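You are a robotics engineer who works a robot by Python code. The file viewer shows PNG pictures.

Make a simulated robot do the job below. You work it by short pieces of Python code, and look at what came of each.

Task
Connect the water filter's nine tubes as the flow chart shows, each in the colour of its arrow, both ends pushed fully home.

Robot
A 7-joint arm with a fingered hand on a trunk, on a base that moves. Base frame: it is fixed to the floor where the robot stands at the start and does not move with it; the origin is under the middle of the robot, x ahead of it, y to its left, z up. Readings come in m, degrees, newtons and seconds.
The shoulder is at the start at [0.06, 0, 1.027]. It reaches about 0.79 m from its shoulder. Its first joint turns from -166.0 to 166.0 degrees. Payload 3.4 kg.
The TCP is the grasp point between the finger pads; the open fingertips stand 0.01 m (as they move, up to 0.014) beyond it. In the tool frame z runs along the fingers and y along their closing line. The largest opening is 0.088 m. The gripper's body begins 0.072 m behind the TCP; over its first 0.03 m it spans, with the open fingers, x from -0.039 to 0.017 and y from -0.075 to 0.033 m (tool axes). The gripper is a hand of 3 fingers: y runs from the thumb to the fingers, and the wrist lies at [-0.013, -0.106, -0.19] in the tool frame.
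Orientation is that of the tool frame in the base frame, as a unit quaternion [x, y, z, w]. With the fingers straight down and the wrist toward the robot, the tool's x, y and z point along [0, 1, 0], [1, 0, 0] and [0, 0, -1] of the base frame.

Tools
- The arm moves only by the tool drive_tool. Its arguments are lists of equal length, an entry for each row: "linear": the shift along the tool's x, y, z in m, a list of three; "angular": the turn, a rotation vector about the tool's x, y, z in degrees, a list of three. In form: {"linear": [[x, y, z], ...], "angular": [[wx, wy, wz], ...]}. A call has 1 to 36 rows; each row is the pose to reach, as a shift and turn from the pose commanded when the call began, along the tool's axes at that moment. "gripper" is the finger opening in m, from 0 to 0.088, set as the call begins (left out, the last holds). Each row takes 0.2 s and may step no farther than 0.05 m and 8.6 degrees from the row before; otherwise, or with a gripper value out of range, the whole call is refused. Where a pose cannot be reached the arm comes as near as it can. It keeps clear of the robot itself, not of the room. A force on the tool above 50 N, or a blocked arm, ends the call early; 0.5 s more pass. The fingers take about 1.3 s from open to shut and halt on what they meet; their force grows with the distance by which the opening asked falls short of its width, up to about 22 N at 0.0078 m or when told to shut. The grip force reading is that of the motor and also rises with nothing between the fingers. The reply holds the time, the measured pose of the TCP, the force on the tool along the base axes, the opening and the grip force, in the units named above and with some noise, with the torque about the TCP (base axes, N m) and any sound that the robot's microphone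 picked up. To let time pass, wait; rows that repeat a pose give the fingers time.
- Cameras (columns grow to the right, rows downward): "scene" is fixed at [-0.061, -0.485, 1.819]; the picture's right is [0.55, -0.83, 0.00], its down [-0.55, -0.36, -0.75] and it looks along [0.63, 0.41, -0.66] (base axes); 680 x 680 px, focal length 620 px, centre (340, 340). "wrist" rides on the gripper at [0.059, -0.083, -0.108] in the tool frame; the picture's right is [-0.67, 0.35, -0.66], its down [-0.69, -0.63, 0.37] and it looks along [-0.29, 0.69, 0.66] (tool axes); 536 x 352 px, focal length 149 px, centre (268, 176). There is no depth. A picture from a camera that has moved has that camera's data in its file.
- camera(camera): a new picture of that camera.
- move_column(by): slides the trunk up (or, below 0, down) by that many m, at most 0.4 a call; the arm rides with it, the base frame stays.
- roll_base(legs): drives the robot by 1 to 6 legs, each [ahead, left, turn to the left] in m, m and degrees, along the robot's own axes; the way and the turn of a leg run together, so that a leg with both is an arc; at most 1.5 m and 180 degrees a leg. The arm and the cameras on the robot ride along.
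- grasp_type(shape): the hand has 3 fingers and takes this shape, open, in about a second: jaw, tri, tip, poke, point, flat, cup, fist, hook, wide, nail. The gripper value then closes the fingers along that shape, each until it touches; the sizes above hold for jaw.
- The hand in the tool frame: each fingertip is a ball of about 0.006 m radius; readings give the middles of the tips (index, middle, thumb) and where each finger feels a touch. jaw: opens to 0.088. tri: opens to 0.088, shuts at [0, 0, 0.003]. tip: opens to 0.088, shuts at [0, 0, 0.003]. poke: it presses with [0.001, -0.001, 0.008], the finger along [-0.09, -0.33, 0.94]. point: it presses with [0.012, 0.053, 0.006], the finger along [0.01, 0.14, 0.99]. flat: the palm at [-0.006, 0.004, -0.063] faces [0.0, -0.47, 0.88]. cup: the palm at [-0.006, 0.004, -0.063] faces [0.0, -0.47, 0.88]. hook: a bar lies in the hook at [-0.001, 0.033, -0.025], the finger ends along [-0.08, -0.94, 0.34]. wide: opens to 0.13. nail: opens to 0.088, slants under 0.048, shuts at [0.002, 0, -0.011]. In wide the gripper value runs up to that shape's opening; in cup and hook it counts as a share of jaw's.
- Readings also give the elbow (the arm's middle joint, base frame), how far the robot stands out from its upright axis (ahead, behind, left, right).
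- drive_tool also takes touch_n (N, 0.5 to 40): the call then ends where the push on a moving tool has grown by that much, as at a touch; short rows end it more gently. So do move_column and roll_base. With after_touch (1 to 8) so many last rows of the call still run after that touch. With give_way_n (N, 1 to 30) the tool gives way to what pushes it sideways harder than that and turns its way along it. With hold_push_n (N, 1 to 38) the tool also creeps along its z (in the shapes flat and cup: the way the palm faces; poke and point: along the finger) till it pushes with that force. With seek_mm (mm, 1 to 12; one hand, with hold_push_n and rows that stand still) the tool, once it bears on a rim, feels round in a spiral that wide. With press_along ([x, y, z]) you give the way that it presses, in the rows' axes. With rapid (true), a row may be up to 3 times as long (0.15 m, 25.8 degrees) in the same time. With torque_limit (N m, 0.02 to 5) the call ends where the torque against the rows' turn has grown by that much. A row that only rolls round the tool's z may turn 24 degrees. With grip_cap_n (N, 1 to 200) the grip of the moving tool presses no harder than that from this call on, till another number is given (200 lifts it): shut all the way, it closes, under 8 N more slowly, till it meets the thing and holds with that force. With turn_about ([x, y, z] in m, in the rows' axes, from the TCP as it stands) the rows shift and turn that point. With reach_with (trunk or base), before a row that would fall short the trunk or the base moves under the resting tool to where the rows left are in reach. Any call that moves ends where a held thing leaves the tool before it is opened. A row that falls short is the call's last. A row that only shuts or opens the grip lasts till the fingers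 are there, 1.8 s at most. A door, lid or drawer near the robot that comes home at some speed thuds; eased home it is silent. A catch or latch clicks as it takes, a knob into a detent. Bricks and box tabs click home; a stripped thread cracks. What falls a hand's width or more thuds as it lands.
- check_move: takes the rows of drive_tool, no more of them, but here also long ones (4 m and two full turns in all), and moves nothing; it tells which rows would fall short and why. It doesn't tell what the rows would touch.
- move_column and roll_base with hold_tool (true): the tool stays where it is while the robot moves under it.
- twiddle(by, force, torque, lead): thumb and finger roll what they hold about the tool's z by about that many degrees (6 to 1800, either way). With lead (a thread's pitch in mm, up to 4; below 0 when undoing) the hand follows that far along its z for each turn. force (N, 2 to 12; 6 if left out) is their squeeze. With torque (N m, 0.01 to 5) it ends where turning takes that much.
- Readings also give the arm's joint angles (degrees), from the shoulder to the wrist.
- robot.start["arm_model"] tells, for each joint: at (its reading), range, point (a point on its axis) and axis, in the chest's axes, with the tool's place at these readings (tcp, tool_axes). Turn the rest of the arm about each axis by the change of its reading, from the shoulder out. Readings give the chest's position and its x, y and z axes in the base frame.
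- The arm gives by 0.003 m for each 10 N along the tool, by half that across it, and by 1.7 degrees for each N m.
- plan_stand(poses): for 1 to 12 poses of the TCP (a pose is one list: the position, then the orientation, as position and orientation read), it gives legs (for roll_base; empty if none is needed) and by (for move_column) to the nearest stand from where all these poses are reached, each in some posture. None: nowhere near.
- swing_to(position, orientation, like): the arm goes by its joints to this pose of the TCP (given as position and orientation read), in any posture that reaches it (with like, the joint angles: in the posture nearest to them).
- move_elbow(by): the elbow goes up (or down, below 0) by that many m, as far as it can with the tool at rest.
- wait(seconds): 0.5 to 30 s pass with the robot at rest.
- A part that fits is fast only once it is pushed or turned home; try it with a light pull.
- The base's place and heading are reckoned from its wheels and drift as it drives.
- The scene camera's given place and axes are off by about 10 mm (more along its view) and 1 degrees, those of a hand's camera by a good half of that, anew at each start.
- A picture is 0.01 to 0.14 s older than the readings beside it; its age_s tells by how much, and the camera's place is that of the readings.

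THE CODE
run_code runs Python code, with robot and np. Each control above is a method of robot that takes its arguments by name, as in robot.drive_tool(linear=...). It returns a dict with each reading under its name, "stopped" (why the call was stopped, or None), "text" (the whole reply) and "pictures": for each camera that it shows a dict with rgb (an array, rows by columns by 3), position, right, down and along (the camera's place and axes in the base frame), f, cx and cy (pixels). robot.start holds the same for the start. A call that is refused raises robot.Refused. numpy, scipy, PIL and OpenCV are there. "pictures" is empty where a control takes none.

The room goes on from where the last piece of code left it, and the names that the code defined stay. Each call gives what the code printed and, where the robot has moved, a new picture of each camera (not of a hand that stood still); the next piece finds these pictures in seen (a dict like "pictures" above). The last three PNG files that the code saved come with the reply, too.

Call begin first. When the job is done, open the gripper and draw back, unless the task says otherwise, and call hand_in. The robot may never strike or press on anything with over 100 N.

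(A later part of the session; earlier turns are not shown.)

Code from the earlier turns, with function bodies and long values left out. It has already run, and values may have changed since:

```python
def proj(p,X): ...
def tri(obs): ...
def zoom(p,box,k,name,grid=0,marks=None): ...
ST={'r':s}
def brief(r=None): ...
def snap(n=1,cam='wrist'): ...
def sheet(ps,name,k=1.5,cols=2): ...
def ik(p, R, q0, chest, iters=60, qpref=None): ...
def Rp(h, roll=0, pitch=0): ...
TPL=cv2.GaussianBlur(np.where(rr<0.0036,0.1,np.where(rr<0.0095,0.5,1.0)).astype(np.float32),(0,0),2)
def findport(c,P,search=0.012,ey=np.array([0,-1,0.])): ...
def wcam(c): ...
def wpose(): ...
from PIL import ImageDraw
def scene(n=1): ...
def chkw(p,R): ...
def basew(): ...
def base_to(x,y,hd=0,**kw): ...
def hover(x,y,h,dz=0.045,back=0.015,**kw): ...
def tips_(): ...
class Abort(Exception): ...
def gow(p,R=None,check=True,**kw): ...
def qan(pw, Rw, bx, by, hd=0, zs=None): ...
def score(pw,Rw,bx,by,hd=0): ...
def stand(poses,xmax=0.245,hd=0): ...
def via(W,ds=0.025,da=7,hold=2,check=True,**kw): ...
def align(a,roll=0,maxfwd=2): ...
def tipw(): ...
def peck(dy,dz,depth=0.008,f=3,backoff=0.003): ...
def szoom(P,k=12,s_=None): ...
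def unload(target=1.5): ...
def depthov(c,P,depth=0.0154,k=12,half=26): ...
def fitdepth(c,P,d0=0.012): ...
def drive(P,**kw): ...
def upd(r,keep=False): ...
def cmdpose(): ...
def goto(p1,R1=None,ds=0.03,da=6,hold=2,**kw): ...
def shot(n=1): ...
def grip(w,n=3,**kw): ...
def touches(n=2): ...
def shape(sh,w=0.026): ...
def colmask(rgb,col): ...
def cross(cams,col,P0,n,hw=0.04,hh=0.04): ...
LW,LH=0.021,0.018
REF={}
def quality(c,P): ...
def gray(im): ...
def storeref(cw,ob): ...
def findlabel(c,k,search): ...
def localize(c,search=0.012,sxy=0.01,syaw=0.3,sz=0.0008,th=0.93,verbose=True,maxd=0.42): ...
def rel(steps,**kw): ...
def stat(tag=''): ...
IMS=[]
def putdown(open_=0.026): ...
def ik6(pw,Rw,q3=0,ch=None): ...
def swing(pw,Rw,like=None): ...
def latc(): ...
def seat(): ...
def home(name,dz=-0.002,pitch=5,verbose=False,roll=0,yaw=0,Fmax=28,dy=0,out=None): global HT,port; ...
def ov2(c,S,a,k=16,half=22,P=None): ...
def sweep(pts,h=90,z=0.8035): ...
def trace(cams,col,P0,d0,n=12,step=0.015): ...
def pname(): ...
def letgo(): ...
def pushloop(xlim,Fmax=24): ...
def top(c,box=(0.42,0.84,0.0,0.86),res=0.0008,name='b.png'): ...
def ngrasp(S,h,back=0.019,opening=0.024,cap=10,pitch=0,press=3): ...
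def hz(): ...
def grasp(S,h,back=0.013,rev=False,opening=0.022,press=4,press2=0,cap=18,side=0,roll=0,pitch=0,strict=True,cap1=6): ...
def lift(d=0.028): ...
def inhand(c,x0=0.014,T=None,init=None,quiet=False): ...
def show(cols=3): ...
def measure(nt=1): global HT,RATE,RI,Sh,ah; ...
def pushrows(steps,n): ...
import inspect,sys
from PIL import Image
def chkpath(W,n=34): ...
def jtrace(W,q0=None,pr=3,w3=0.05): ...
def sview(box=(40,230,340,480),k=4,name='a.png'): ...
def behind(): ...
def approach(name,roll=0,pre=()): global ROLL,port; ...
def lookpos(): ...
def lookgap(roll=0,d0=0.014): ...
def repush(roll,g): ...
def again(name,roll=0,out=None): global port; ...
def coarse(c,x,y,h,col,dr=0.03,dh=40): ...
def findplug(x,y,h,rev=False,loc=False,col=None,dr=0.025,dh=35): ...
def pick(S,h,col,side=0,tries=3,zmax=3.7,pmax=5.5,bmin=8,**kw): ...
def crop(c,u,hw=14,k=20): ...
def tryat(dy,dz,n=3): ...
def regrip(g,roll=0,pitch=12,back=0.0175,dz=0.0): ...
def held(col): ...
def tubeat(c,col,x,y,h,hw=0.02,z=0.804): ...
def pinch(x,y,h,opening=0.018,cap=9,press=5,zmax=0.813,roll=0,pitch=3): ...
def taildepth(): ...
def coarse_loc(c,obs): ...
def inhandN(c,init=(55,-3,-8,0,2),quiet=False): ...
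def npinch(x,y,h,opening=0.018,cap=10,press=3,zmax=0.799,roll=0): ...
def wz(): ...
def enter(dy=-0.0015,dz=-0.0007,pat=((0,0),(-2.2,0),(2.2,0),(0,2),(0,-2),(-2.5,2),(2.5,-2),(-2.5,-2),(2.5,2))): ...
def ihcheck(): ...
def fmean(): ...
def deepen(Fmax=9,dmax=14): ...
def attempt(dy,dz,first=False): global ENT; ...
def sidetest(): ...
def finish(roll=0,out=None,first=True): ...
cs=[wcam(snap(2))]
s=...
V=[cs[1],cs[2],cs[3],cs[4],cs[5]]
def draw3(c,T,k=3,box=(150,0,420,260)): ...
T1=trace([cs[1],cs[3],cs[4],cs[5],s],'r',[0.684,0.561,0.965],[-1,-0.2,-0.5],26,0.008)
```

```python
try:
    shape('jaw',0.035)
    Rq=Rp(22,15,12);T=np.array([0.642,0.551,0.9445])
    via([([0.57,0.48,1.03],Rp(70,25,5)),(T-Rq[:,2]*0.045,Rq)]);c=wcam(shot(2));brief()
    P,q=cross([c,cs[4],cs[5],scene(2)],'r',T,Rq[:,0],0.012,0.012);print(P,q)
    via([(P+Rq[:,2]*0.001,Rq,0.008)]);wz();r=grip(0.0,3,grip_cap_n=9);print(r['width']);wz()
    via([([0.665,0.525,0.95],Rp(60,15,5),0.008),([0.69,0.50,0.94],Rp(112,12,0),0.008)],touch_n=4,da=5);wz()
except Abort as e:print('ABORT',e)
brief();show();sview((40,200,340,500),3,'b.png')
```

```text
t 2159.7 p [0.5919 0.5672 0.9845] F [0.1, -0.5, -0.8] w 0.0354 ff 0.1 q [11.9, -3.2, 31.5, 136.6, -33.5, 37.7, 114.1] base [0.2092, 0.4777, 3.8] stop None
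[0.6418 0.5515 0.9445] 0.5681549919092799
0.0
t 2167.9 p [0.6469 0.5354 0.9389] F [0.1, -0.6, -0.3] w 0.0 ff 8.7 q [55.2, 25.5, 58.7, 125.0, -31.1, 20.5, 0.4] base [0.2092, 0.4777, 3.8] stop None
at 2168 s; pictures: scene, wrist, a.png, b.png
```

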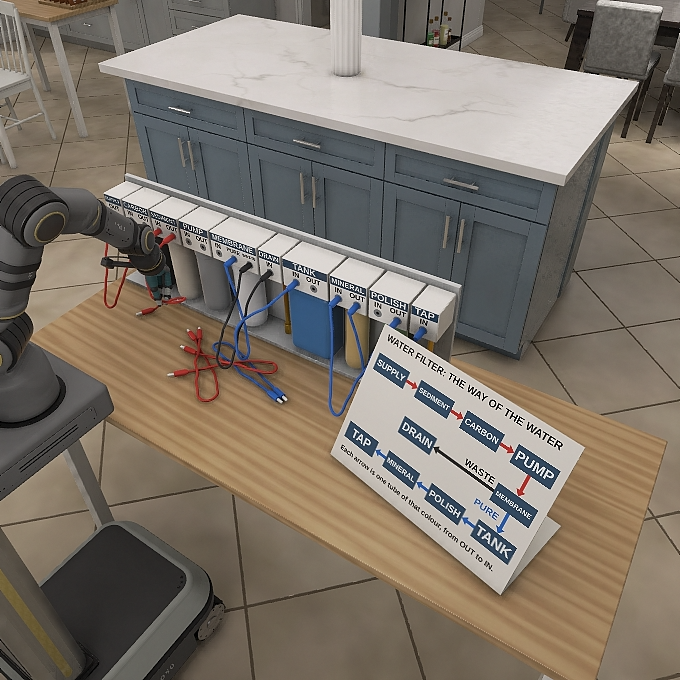

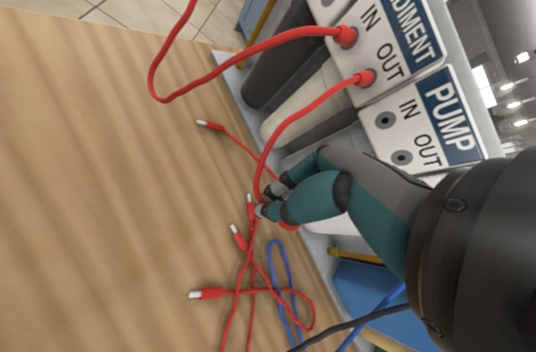

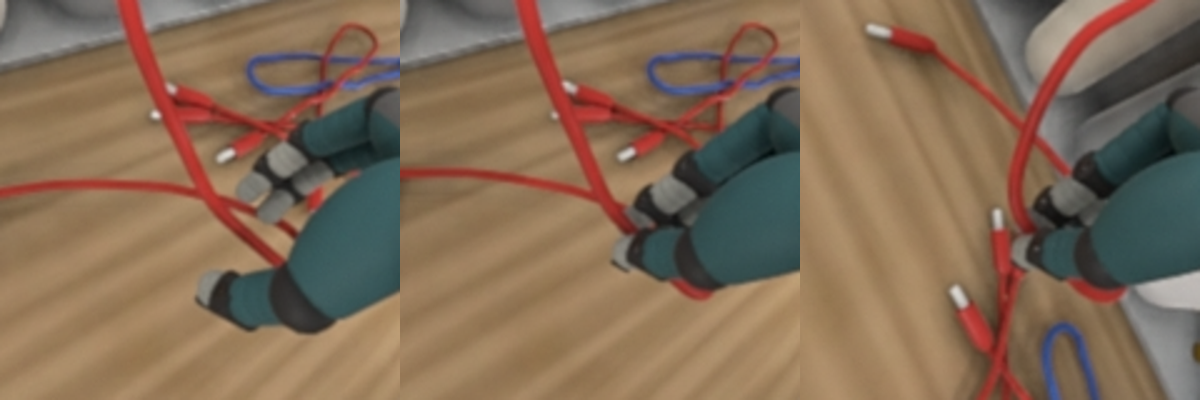

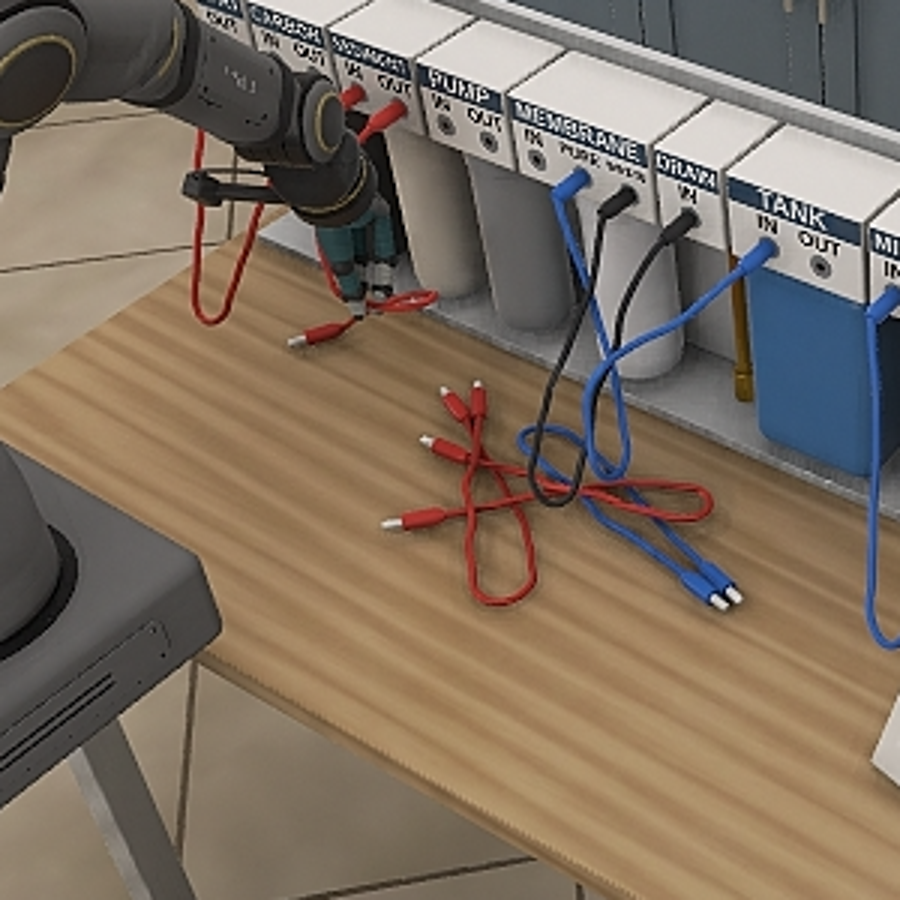

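```python
try:
    via([([0.675,0.515,1.0],Rp(112,20,0),0.01),([0.66,0.54,1.03],Rp(125,22,0),0.01)],touch_n=4,da=5,hold=4)
except Abort as e:print('ABORT',e)
brief();sview((40,200,340,500),3,'b.png')
```

```text
t 2173.3 p [0.6134 0.5731 1.0306] F [-0.1, 0.1, -0.2] w 0.0 ff 9.3 q [67.0, 20.5, 83.3, 116.6, -20.1, 48.4, -11.1] base [0.2092, 0.4777, 3.8] stop None
at 2174 s; pictures: scene, wrist, b.png
```

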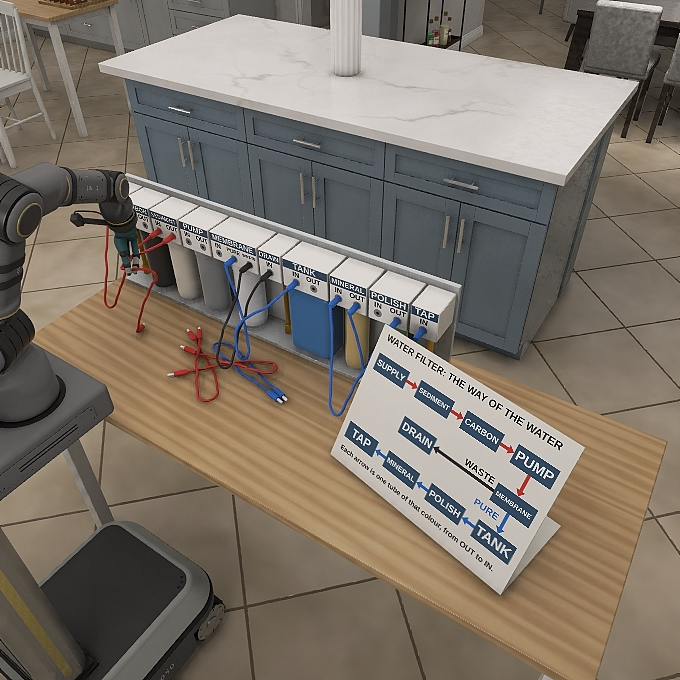

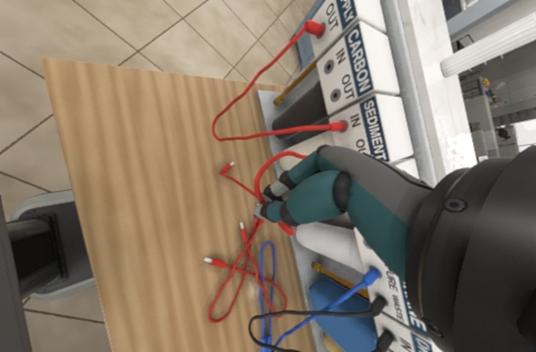

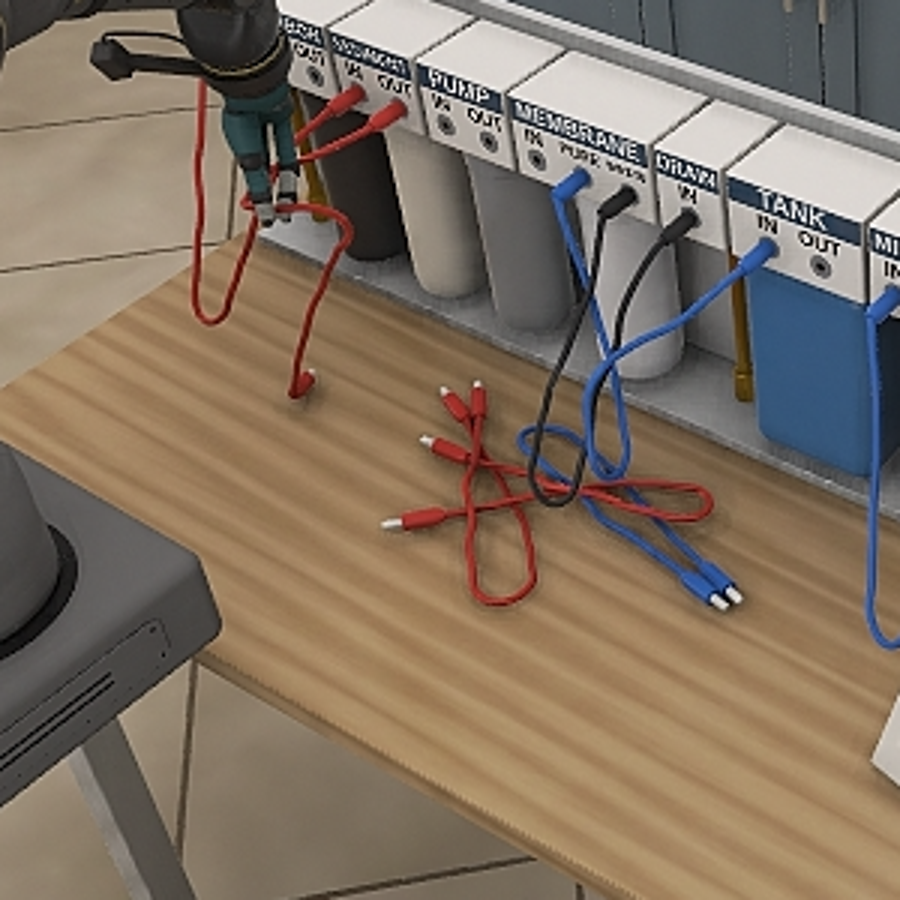

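```python
try:
    via([([0.648,0.57,1.055],Rp(115,22,0),0.01)],touch_n=3,da=5,hold=5);IMS.append(np.array(zoom(scene(),(60,220,240,400),3,None)))
    via([([0.655,0.555,1.02],Rp(120,22,0),0.008),([0.70,0.51,0.955],Rp(120,20,10),0.01),([0.715,0.505,0.92],Rp(115,15,20),0.01)],touch_n=3,da=5);IMS.append(np.array(zoom(scene(),(60,220,240,400),3,None)))
except Abort as e:print('ABORT',e)
brief();show()
```

```text
t 2185.0 p [0.6722 0.5449 0.9221] F [-0.6, 0.1, -0.2] w 0.0 ff 8.7 q [56.9, 51.1, 60.4, 106.4, -23.2, 37.3, -16.1] base [0.2092, 0.4777, 3.8] stop None
at 2185 s; pictures: scene, wrist, a.png
```

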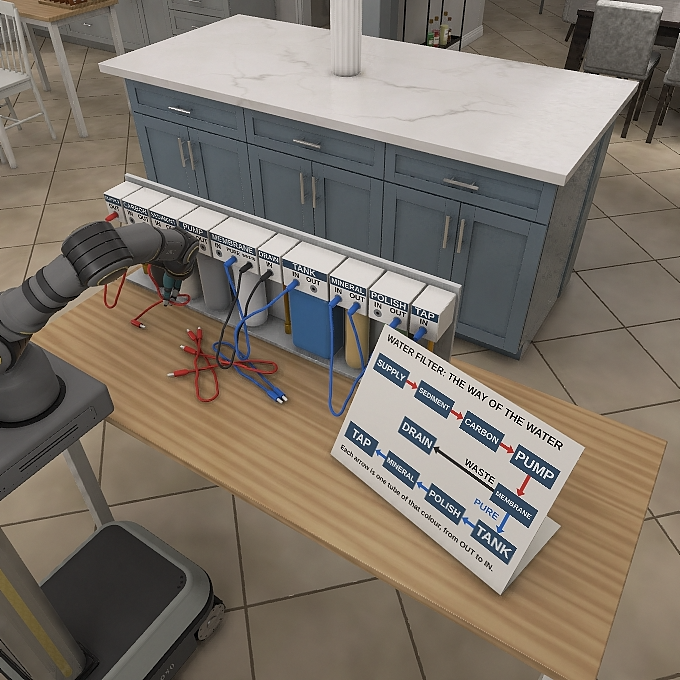

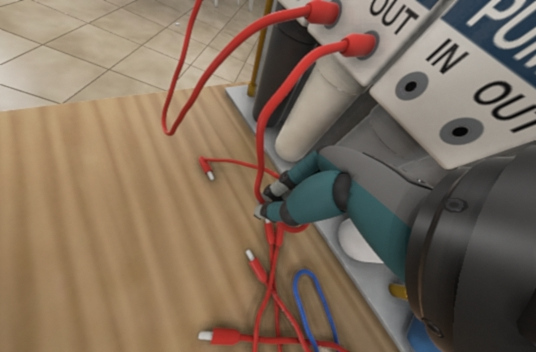

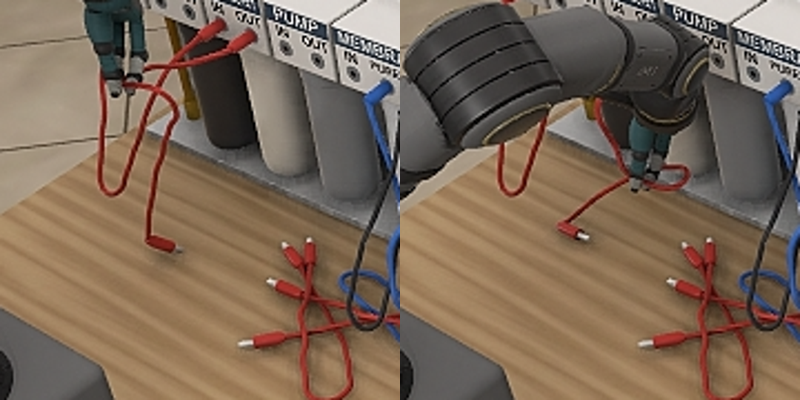

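```python
try:
    grip(0.05,4);p,R=wpose()
    via([(p-R[:,2]*0.04,R,0.012),([0.60,0.52,1.0],Rp(95,22,0))]);cs=[wcam(shot(2))]
    P=np.array([0.57,0.56,0.96]);swing(P,Rp(55,25,0),like=ik6(P,Rp(55,25,0),0));c=shot(2);localize(c);cs.append(wcam(c))
except Abort as e:print('ABORT',e)
brief();sview((40,200,340,500),3,'b.png');Image.fromarray(cs[0]['rgb']).save('a.png')
```

```text
localize: too few 1
t 2199.0 p [0.5207 0.5861 0.9597] F [0.8, 1.0, -0.3] w 0.0498 ff 0.0 q [-17.2, -4.3, 2.9, 140.9, -15.7, 37.2, 65.5] base [0.2092, 0.4777, 3.8] stop None
at 2200 s; pictures: scene, wrist, b.png, a.png
```

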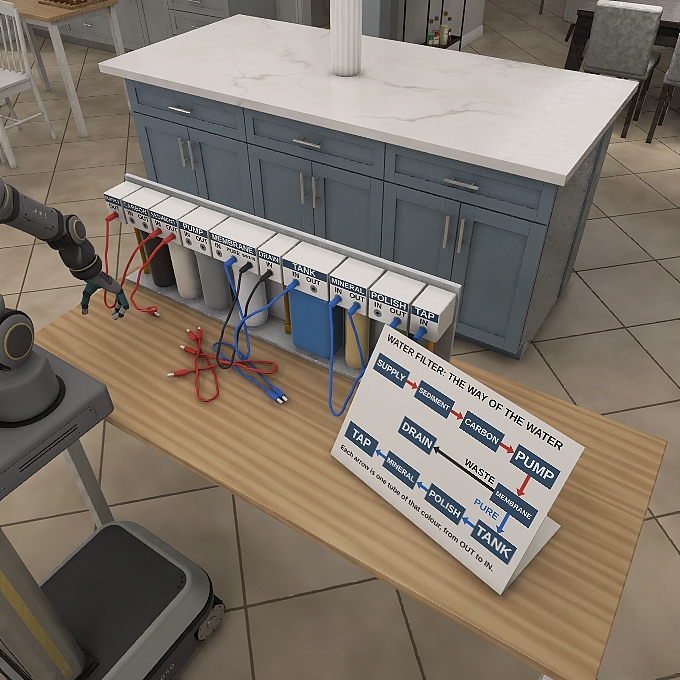

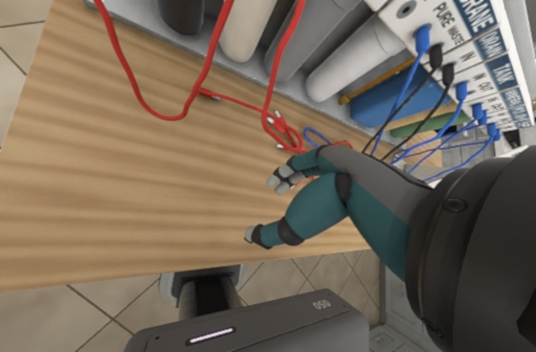

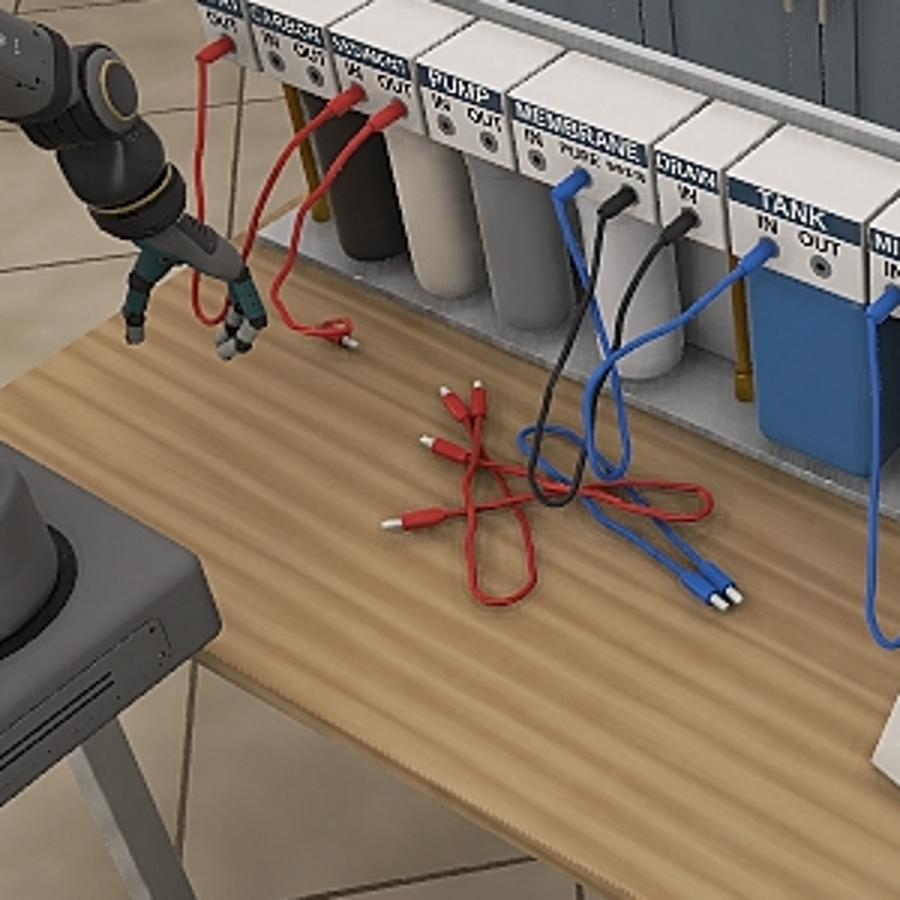

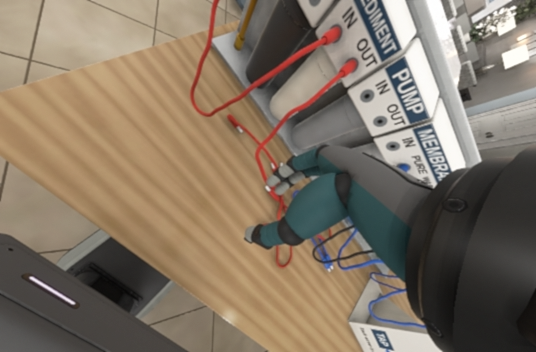

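```python
try:
    via([([0.56,0.44,0.97],Rp(90,28,0))]);cs.append(wcam(shot(2)));s=scene(2)
except Abort as e:print('ABORT',e)
TU=trace(cs+[s],'r',[0.79,0.5695,1.021],[-1,-0.1,-0.3],26,0.01);print(TU.round(3)[::2])
TLo=[]
for y,x,z in ((0.62,0.745,0.82),(0.60,0.737,0.83),(0.58,0.73,0.845),(0.56,0.72,0.855),(0.54,0.71,0.865),(0.52,0.70,0.875),(0.50,0.69,0.885)):
    P,q=cross(cs,'r',[x,y,z],[0,1,0],0.025,0.022);print(P.round(3),round(q,2));TLo.append(P)
T4=np.array([[0.79,0.616,1.021],[0.76,0.62,1.018],[0.734,0.622,0.995],[0.715,0.628,0.972],[0.7,0.633,0.945],[0.687,0.641,0.919],[0.675,0.649,0.893],[0.665,0.665,0.868],[0.668,0.69,0.865],[0.69,0.715,0.89]])
sheet([draw3(c,np.r_[TU,TLo],2,(130,0,400,260)) for c in cs],'a.png',1,3)
```

```text
[[0.79  0.57  1.021]
 [0.768 0.569 1.023]
 [0.749 0.569 1.014]
 [0.735 0.568 0.997]
 [0.717 0.573 0.988]
 [0.701 0.572 0.976]
 [0.687 0.569 0.961]
 [0.67  0.568 0.95 ]
 [0.656 0.554 0.937]
 [0.652 0.534 0.924]
 [0.66  0.52  0.908]
 [0.672 0.516 0.889]
 [0.683 0.517 0.872]
 [0.694 0.517 0.855]]
[0.744 0.62  0.827] 0.16
[0.732 0.6   0.852] 0.15
[0.724 0.58  0.866] 0.09
[0.718 0.56  0.877] 0.25
[0.709 0.54  0.886] 0.34
[0.675 0.52  0.884] 0.63
[0.68  0.5   0.863] 0.17
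at 2205 s; pictures: scene, wrist, a.png
```

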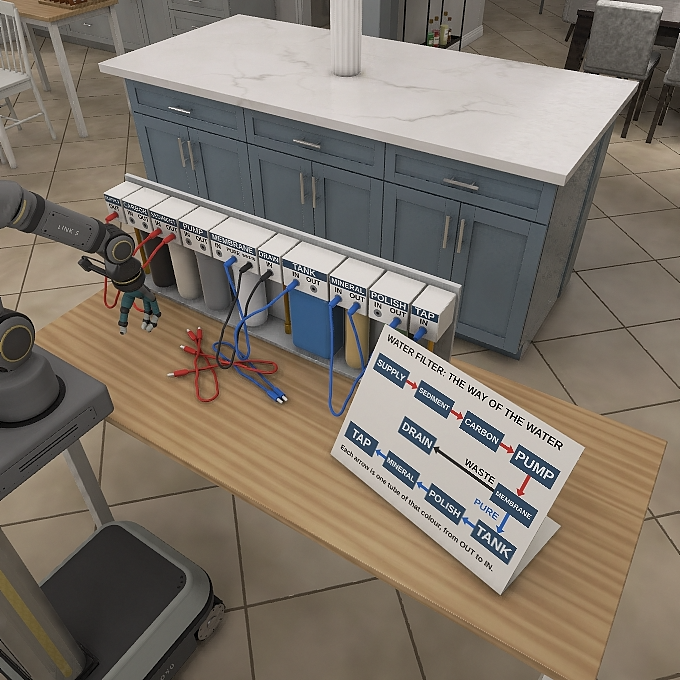

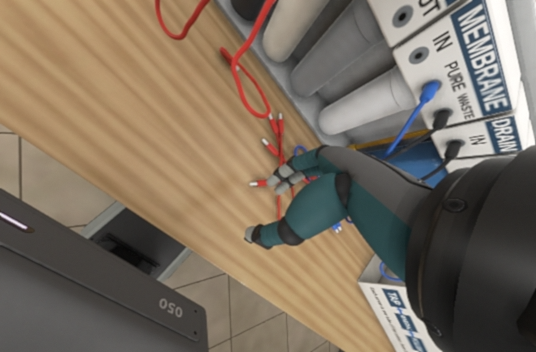

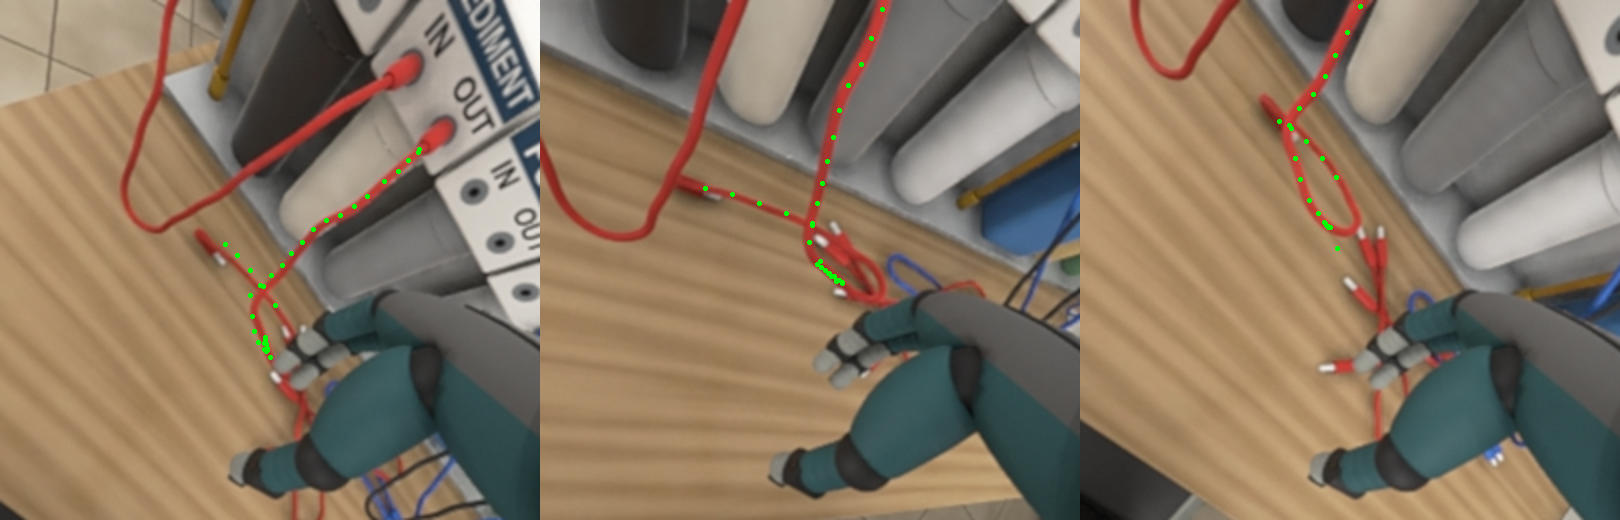

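```python
HS=np.array([(-0.002,0.02,0,0.012),(-0.002,0.028,-0.025,0.016),(-0.002,0.03,-0.055,0.018),(-0.005,0.012,-0.085,0.024),(-0.01,-0.025,-0.09,0.028),(0,-0.02,0,0.007),(0,-0.034,-0.03,0.011),(-0.005,-0.045,-0.06,0.017),(-0.012,-0.065,-0.13,0.04),(-0.013,-0.106,-0.19,0.05),(0.059,-0.083,-0.108,0.016),(0.04,-0.095,-0.14,0.012)])
def dense(T,n=5):return np.concatenate([np.linspace(a,b,n,endpoint=False) for a,b in zip(T[:-1],T[1:])])
def clear(p,R,O):
    C=p+HS[:,:3]@R.T;D=np.linalg.norm(C[:,None]-O[None],axis=2).min(1)-HS[:,3]-0.003
    return D.min(),int(D.argmin()),(C[:,2]-HS[:,3]-0.801).min(),(0.825-C[:,0]-HS[:,3]).min()
OU=dense(np.r_[TU[:21],[[0.668,0.495,0.905]]]);O4=dense(T4);res=[]
for P in ([0.733,0.60,0.848],[0.724,0.58,0.865]):
  for hh in range(20,130,10):
    for ro in range(-55,5,10):
      for pt in (-30,-15,0,15):
        R=Rp(hh,ro,pt);t=np.array([0.35,0.75,-0.56]);a=clear(np.array(P),R,OU);b=clear(np.array(P),R,O4)
        if abs(t@R[:,1])<0.45 and a[2]>0.008:res.append((round(min(a[0],b[0]+0.012),3),P[1],hh,ro,pt,round(a[0],3),a[1],round(b[0],3),b[1],round(t@R[:,1],2),round(t@R[:,2],2)))
res.sort(reverse=True)
for r_ in res[:14]:
    P=[0.733,0.60,0.848] if r_[1]==0.6 else [0.724,0.58,0.865];R=Rp(*r_[2:5]);q=ik(np.array(P),R) if False else None
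    print([float(x) for x in r_],(np.array(P)+R@[-0.013,-0.106,-0.19]).round(3),chkw(P,R)[:60].replace('\n',' '))
```

```text
[0.026, 0.6, 40.0, -5.0, -30.0, 0.065, 4.0, 0.014, 4.0, -0.36, 0.08] [0.715 0.744 1.01 ] every row is in reach fingertips at the last pose, as now be
[0.025, 0.6, 100.0, -55.0, -15.0, 0.025, 3.0, 0.02, 3.0, -0.03, 0.6] [0.521 0.556 0.873] would fall short: row 2, 3, 4, 5, 6, 7, 8, 9 (row 2: joint 4
[0.025, 0.6, 80.0, -55.0, 0.0, 0.029, 3.0, 0.013, 3.0, -0.34, 0.5] [0.518 0.625 0.87 ] would fall short: row 2, 3, 4, 5, 6, 7, 8, 9 (row 2: joint 4
[0.023, 0.6, 100.0, -45.0, -15.0, 0.023, 4.0, 0.011, 3.0, 0.08, 0.59] [0.526 0.566 0.909] would fall short: row 2, 3, 4, 5, 6, 7, 8 (row 2: joint 4 at
[0.022, 0.6, 90.0, -55.0, 0.0, 0.022, 3.0, 0.023, 3.0, -0.26, 0.61] [0.517 0.587 0.87 ] would fall short: row 2, 3, 4, 5, 6, 7, 8, 9 (row 2: joint 4
[0.022, 0.6, 80.0, -45.0, 0.0, 0.024, 3.0, 0.01, 3.0, -0.24, 0.55] [0.525 0.624 0.907] would fall short: row 2, 3, 4, 5, 6, 7, 8 (row 2: joint 4 at
[0.021, 0.6, 90.0, -55.0, -15.0, 0.033, 3.0, 0.009, 3.0, -0.08, 0.49] [0.517 0.593 0.873] would fall short: row 2, 3, 4, 5, 6, 7, 8, 9 (row 2: joint 4
[0.021, 0.6, 80.0, -35.0, 0.0, 0.021, 3.0, 0.009, 3.0, -0.15, 0.58] [0.538 0.621 0.943] would fall short: row 2, 3, 4, 5, 6 (row 2: joint 4 at its e
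[0.021, 0.6, 40.0, -15.0, -30.0, 0.068, 3.0, 0.009, 4.0, -0.37, 0.02] [0.687 0.759 0.99 ] every row is in reach fingertips at the last pose, as now be
[0.02, 0.58, 90.0, -55.0, -30.0, 0.02, 3.0, 0.014, 2.0, 0.11, 0.35] [0.508 0.58  0.891] would fall short: row 2, 3, 4, 5, 6, 7, 8, 9 (row 2: joint 4
[0.02, 0.58, 70.0, -55.0, -15.0, 0.024, 3.0, 0.008, 3.0, -0.23, 0.25] [0.518 0.648 0.89 ] would fall short: row 2, 3, 4, 5, 6, 7, 8, 9 (row 2: joint 4
[0.019, 0.6, 110.0, -45.0, -30.0, 0.024, 4.0, 0.007, 3.0, 0.28, 0.55] [0.53  0.546 0.906] would fall short: row 2, 3, 4, 5, 6, 7, 8, 9 (row 2: joint 4
[0.019, 0.6, 110.0, -55.0, -15.0, 0.019, 3.0, 0.024, 2.0, 0.02, 0.7] [0.532 0.52  0.873] would fall short: row 2, 3, 4, 5, 6, 7, 8, 9 (row 2: joint 4
[0.018, 0.6, 90.0, -45.0, 0.0, 0.018, 3.0, 0.019, 3.0, -0.15, 0.64] [0.524 0.587 0.907] would fall short: row 2, 3, 4, 5, 6, 7, 8 (row 2: joint 4 at
at 2205 s; pictures: scene, wrist
```

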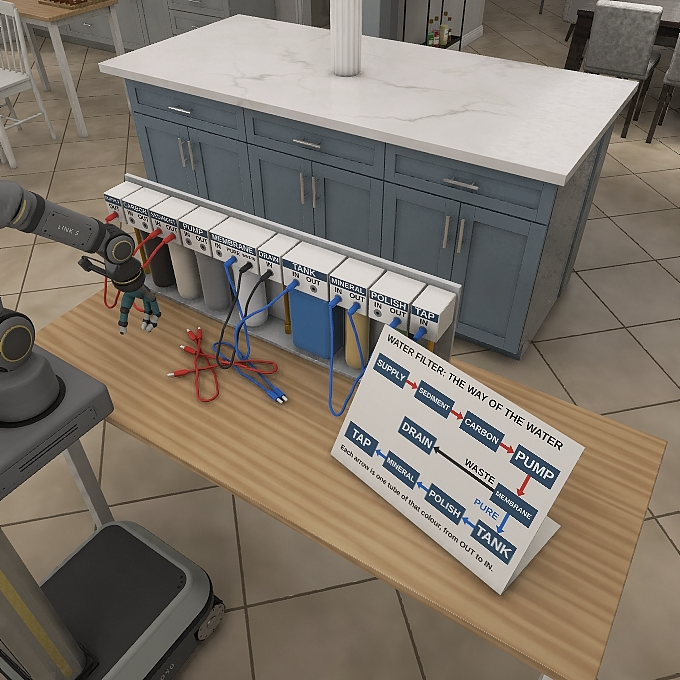

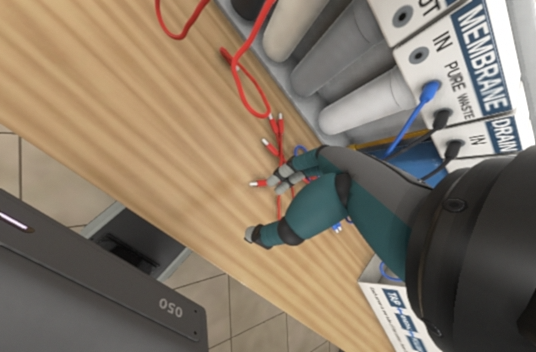

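```python
try:
    gow([0.60,0.50,1.02],Rp(50,20,5));shape('jaw',0.03)
    base_to(0.09,0.53)
    P=np.array([0.60,0.58,1.04]);swing(P,Rp(30,12,10),like=ik6(P,Rp(30,12,10),0));c=shot(2);localize(c,search=0.018,sxy=0.02,syaw=0.6);brief()
    Rq=Rp(82,-35,0);T=np.array([0.733,0.60,0.848]);P0=T+[-0.13,0.0,0.03]
    for q3 in (0,25,-25):print(ik6(P0,Rq,q3),ik6(T,Rq,q3))
    W=[([0.58,0.60,0.95],Rp(70,0,0)),(P0,Rq),(T+[-0.04,0,0.008],Rq),(T,Rq)];print(chkpath(W)[:200]);jtrace(W,ST['r']['joint angles'],4)
    for f in np.linspace(0,1,6):p=P0*(1-f)+T*f;print(np.round(clear(p,Rq,OU),3),np.round(clear(p,Rq,O4)[:2],3))
except Abort as e:print('ABORT',e)
```

```text
base [ 0.095  0.529 -1.094] None
Traceback (most recent call last):
  File "code191", line 4, in <module>
    P=np.array([0.60,0.58,1.04]);swing(P,Rp(30,12,10),like=ik6(P,Rp(30,12,10),0));c=shot(2);localize(c,search=0.018,sxy=0.02,syaw=0.6);brief()
                                                                                            ~~~~~~~~^^^^^^^^^^^^^^^^^^^^^^^^^^^^^^^^^^
  File "code48", line 38, in localize
    f=findport(cw,PW[k],sr)
  File "code11", line 7, in findport
    im=rect(c,P,ey,ez,search+26*res,search+26*res,res)
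                      ~~~~~~^~~~~~~
TypeError: unsupported operand type(s) for +: 'float' and 'list'
at 2214 s; pictures: scene, wrist
```

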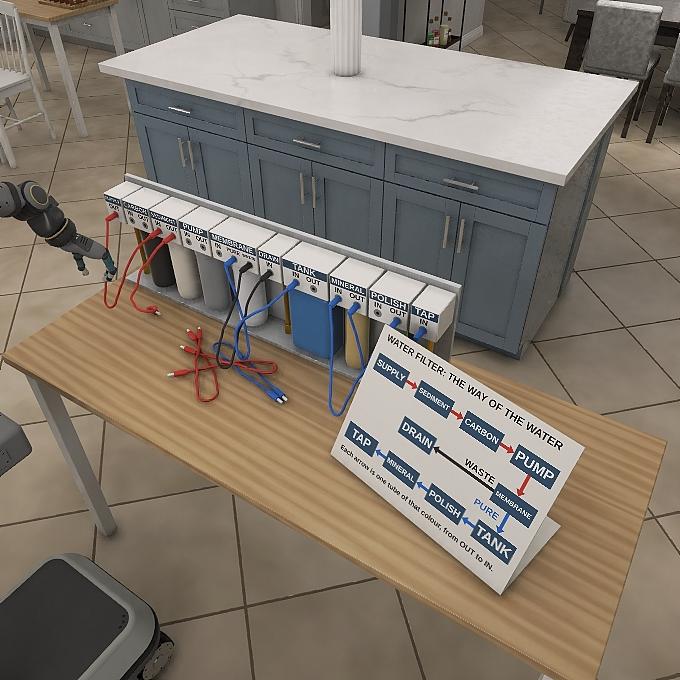

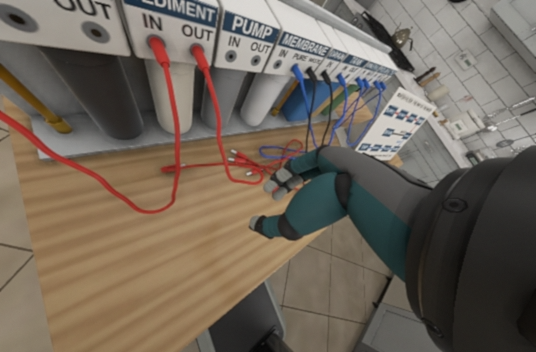

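```python
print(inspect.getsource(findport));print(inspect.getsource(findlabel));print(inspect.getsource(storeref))
import types,builtins
used=set()
def walk(co):
    import dis
    for i in dis.get_instructions(co):
        if i.opname=='LOAD_GLOBAL':used.add(i.argval)
    for k in co.co_consts:
        if isinstance(k,types.CodeType):walk(k)
for k,v in list(globals().items()):
    if isinstance(v,types.FunctionType) and v.__globals__ is globals():walk(v.__code__)
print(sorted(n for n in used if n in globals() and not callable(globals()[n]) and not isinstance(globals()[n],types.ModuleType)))
```

```text
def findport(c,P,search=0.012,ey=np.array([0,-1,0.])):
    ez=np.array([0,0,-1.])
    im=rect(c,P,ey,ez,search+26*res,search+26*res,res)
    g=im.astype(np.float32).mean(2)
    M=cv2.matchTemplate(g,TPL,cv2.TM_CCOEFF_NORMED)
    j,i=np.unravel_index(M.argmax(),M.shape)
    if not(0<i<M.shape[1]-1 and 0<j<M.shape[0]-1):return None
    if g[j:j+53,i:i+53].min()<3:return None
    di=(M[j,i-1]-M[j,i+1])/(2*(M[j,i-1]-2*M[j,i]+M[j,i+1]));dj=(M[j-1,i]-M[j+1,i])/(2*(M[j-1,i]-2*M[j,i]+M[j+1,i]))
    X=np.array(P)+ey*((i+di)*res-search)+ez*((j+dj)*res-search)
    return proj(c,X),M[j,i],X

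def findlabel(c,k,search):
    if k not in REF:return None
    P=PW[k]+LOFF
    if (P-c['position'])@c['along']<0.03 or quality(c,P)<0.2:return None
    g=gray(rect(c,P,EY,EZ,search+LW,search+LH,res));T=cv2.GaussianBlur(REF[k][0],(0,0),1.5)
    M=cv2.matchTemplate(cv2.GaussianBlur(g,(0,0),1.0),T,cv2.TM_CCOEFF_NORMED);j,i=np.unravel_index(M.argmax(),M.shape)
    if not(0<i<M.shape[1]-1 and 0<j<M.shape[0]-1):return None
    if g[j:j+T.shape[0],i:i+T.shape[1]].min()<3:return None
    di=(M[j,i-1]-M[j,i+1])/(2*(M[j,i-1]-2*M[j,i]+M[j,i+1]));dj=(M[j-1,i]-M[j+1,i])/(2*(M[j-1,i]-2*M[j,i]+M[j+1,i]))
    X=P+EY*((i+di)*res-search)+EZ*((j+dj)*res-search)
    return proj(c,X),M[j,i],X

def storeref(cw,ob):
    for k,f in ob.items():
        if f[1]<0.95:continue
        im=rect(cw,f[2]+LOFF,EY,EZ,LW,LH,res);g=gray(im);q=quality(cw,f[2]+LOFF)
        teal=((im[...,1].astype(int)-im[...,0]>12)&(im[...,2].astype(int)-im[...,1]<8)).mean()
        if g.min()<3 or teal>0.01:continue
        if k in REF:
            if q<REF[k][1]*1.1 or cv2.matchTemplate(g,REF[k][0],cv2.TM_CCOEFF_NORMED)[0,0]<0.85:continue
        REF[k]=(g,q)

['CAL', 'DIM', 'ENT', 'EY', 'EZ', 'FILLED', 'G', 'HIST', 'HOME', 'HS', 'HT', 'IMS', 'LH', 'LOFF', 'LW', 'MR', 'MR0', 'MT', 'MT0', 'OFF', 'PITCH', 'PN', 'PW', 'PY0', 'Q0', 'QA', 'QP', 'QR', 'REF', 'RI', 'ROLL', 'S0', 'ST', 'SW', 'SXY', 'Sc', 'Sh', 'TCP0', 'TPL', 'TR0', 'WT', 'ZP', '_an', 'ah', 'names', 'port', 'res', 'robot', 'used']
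at 2214 s; pictures: none, as the robot has not moved
```

```python
sh=next(iter(REF.values()))[0].shape;print(sh,LW,LH,2*LW/(sh[1]-1),2*LW/sh[1],2*LH/(sh[0]-1),TPL.shape)
res=round(2*LW/(sh[1]-1),5);print(res)
try:
    c=snap(2);localize(c,search=0.018,sxy=0.02,syaw=0.6);brief()
    Rq=Rp(82,-35,0);T=np.array([0.733,0.60,0.848]);P0=T+[-0.13,0.0,0.03]
    W=[([0.58,0.60,0.95],Rp(70,0,0)),(P0,Rq),(T+[-0.04,0,0.008],Rq),(T,Rq)];print(chkpath(W)[:200]);jtrace(W,ST['r']['joint angles'],4)
    for f in np.linspace(0,1,6):p=P0*(1-f)+T*f;print(np.round(clear(p,Rq,OU),3),np.round(clear(p,Rq,O4)[:2],3))
except Abort as e:print('ABORT',e)
```

```text
(73, 85) 0.021 0.018 0.0005 0.0004941176470588236 0.0005 (53, 53)
0.0005
loc ports [2, 5, 6, 7] labels [5, 6, 7] d [ 0.3  1.1  0.4 -0. ] rms 0.23 yaw 4.96
t 2213.9 p [0.5507 0.6097 1.0402] F [0.1, -0.3, -0.1] w 0.0295 ff 0.0 q [-14.3, 13.5, -0.5, 105.3, -28.8, 47.7, 91.9] base [0.0522, 0.5133, 3.9] stop None
every row is in reach
fingertips at the last pose, as now bent (base frame): [[0.701, 0.645, 0.858], [0.7, 0.631, 0.859], [0.665, 0.641, 0.834]]
0 [0.598 0.582 1.03 ] 34 [-15.  13.  -0. 108. -31.  45.  91.] 0.0
4 [0.589 0.591 0.99 ] 52 [-17.  14.  -1. 116. -44.  33.  89.] 0.0
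8 [0.58 0.6  0.95] 70 [-22.  17.  -5. 122. -66.  22.  96.] 0.0
12 [0.592 0.6   0.914] 76 [ -30.   26.  -10.  131. -135.   34.  165.] 0.0001
16 [0.603 0.6   0.878] 82 [ -11.   45.    8.  130. -154.   70.  172.] 0.0015
20 [0.675 0.6   0.86 ] 82 [ -10.   53.    6.  113. -156.   61.  169.] 0.0
24 [0.733 0.6   0.848] 82 [  -9.   60.    5.   97. -156.   53.  166.] 0.0
[0.047 1.    0.059 0.194] [0.062 0.   ]
[0.031 2.    0.053 0.168] [0.046 1.   ]
[0.018 2.    0.047 0.142] [0.032 1.   ]
[0.013 3.    0.041 0.116] [0.022 2.   ]
[0.011 3.    0.035 0.09 ] [0.018 3.   ]
[0.02  3.    0.029 0.064] [0.01 3.  ]
at 2214 s; pictures: scene, wrist
```

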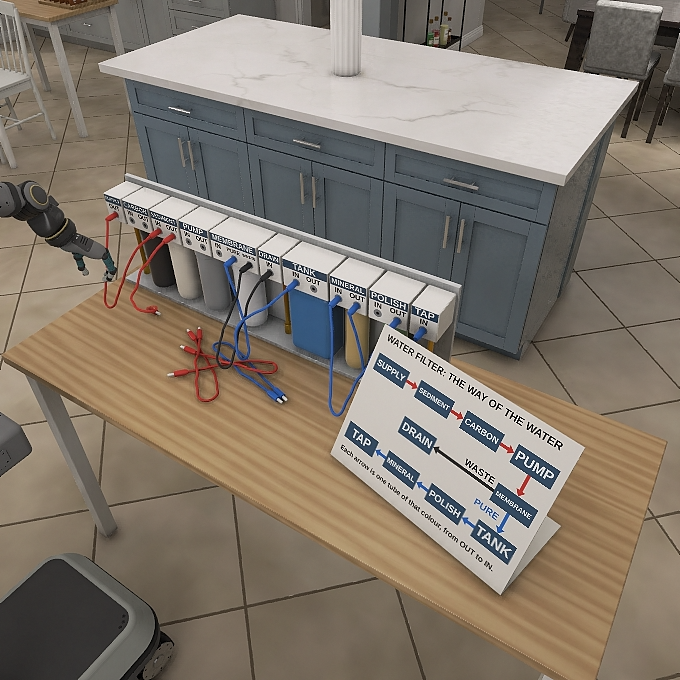

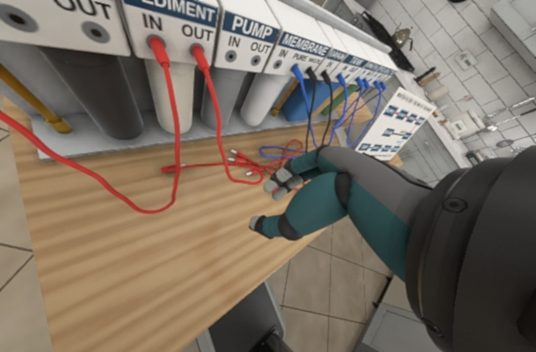

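```python
try:
    swing(np.array([0.57,0.60,0.94]),Rq,like=[-10,35,0,130,25,-65,-10]);brief()
    via([(P0,Rq,0.015)]);ca=wcam(shot(2))
    via([(T+[-0.04,0,0.009],Rq,0.01)],touch_n=3);cb=wcam(shot(2))
    for y in (0.59,0.60,0.61):print(cross([ca,cb,wcam(c),cs[2]],'r',[0.733,y,0.848],[0,1,0],0.015,0.015))
except Abort as e:print('ABORT',e)
brief()
```

```text
t 2216.4 p [0.5191 0.6266 0.9397] F [0.5, 0.2, 0.9] w 0.0295 ff 0.0 q [-22.8, 26.7, -0.1, 142.6, 31.8, -62.9, -5.9] base [0.0522, 0.5133, 3.9] stop None
(array([0.731 , 0.59  , 0.8585]), 0.13220960611473262)
(array([0.735, 0.6  , 0.85 ]), 0.23434739366888901)
(array([0.7395, 0.61  , 0.842 ]), 0.19492254070080062)
t 2223.2 p [0.6426 0.6376 0.8577] F [-0.5, -1.0, 0.4] w 0.0295 ff 0.3 q [-18.3, 54.8, -3.0, 108.2, 26.1, -55.3, -5.2] base [0.0522, 0.5133, 3.9] stop None
at 2223 s; pictures: scene, wrist
```

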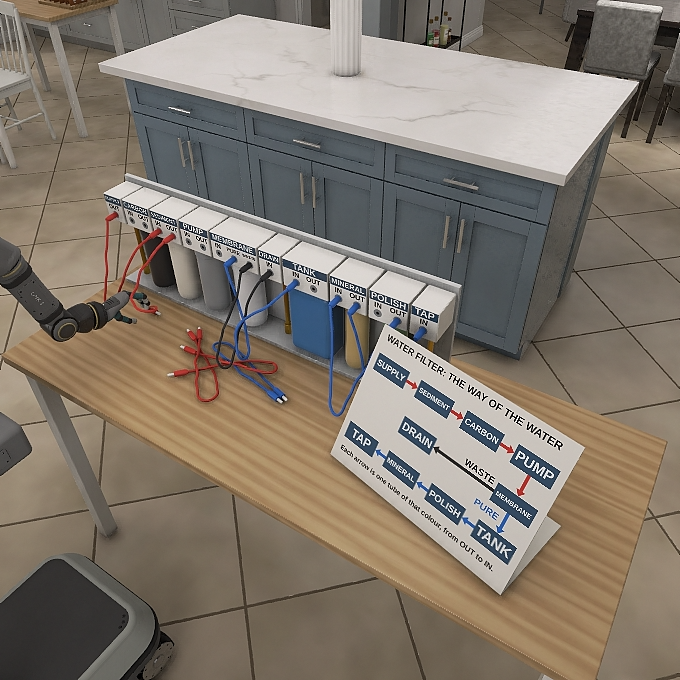

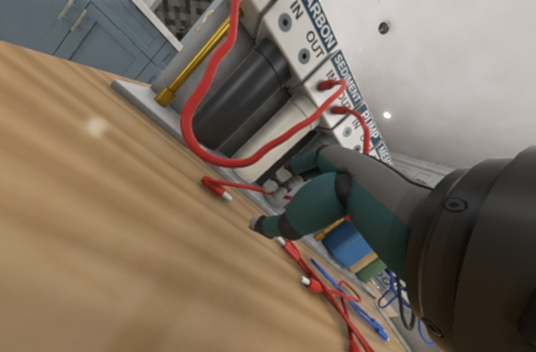

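```python
try:
    T=np.array([0.735,0.60,0.85])
    via([(T+Rq[:,2]*0.002,Rq,0.008)],touch_n=3);wz();r=grip(0.0,3,grip_cap_n=9);wz()
    via([(T+[-0.06,0,0.012],Rq,0.01),([0.60,0.60,0.885],Rq,0.01)],touch_n=4);wz()
except Abort as e:print('ABORT',e)
brief();show();sview((40,200,340,500),3,'b.png')
```

```text
t 2235.1 p [0.5497 0.6299 0.887 ] F [-0.2, 0.1, 0.4] w 0.0001 ff 9.0 q [-21.7, 42.4, -1.3, 131.5, 28.5, -66.3, -2.4] base [0.0522, 0.5133, 3.9] stop None
at 2236 s; pictures: scene, wrist, a.png, b.png
```

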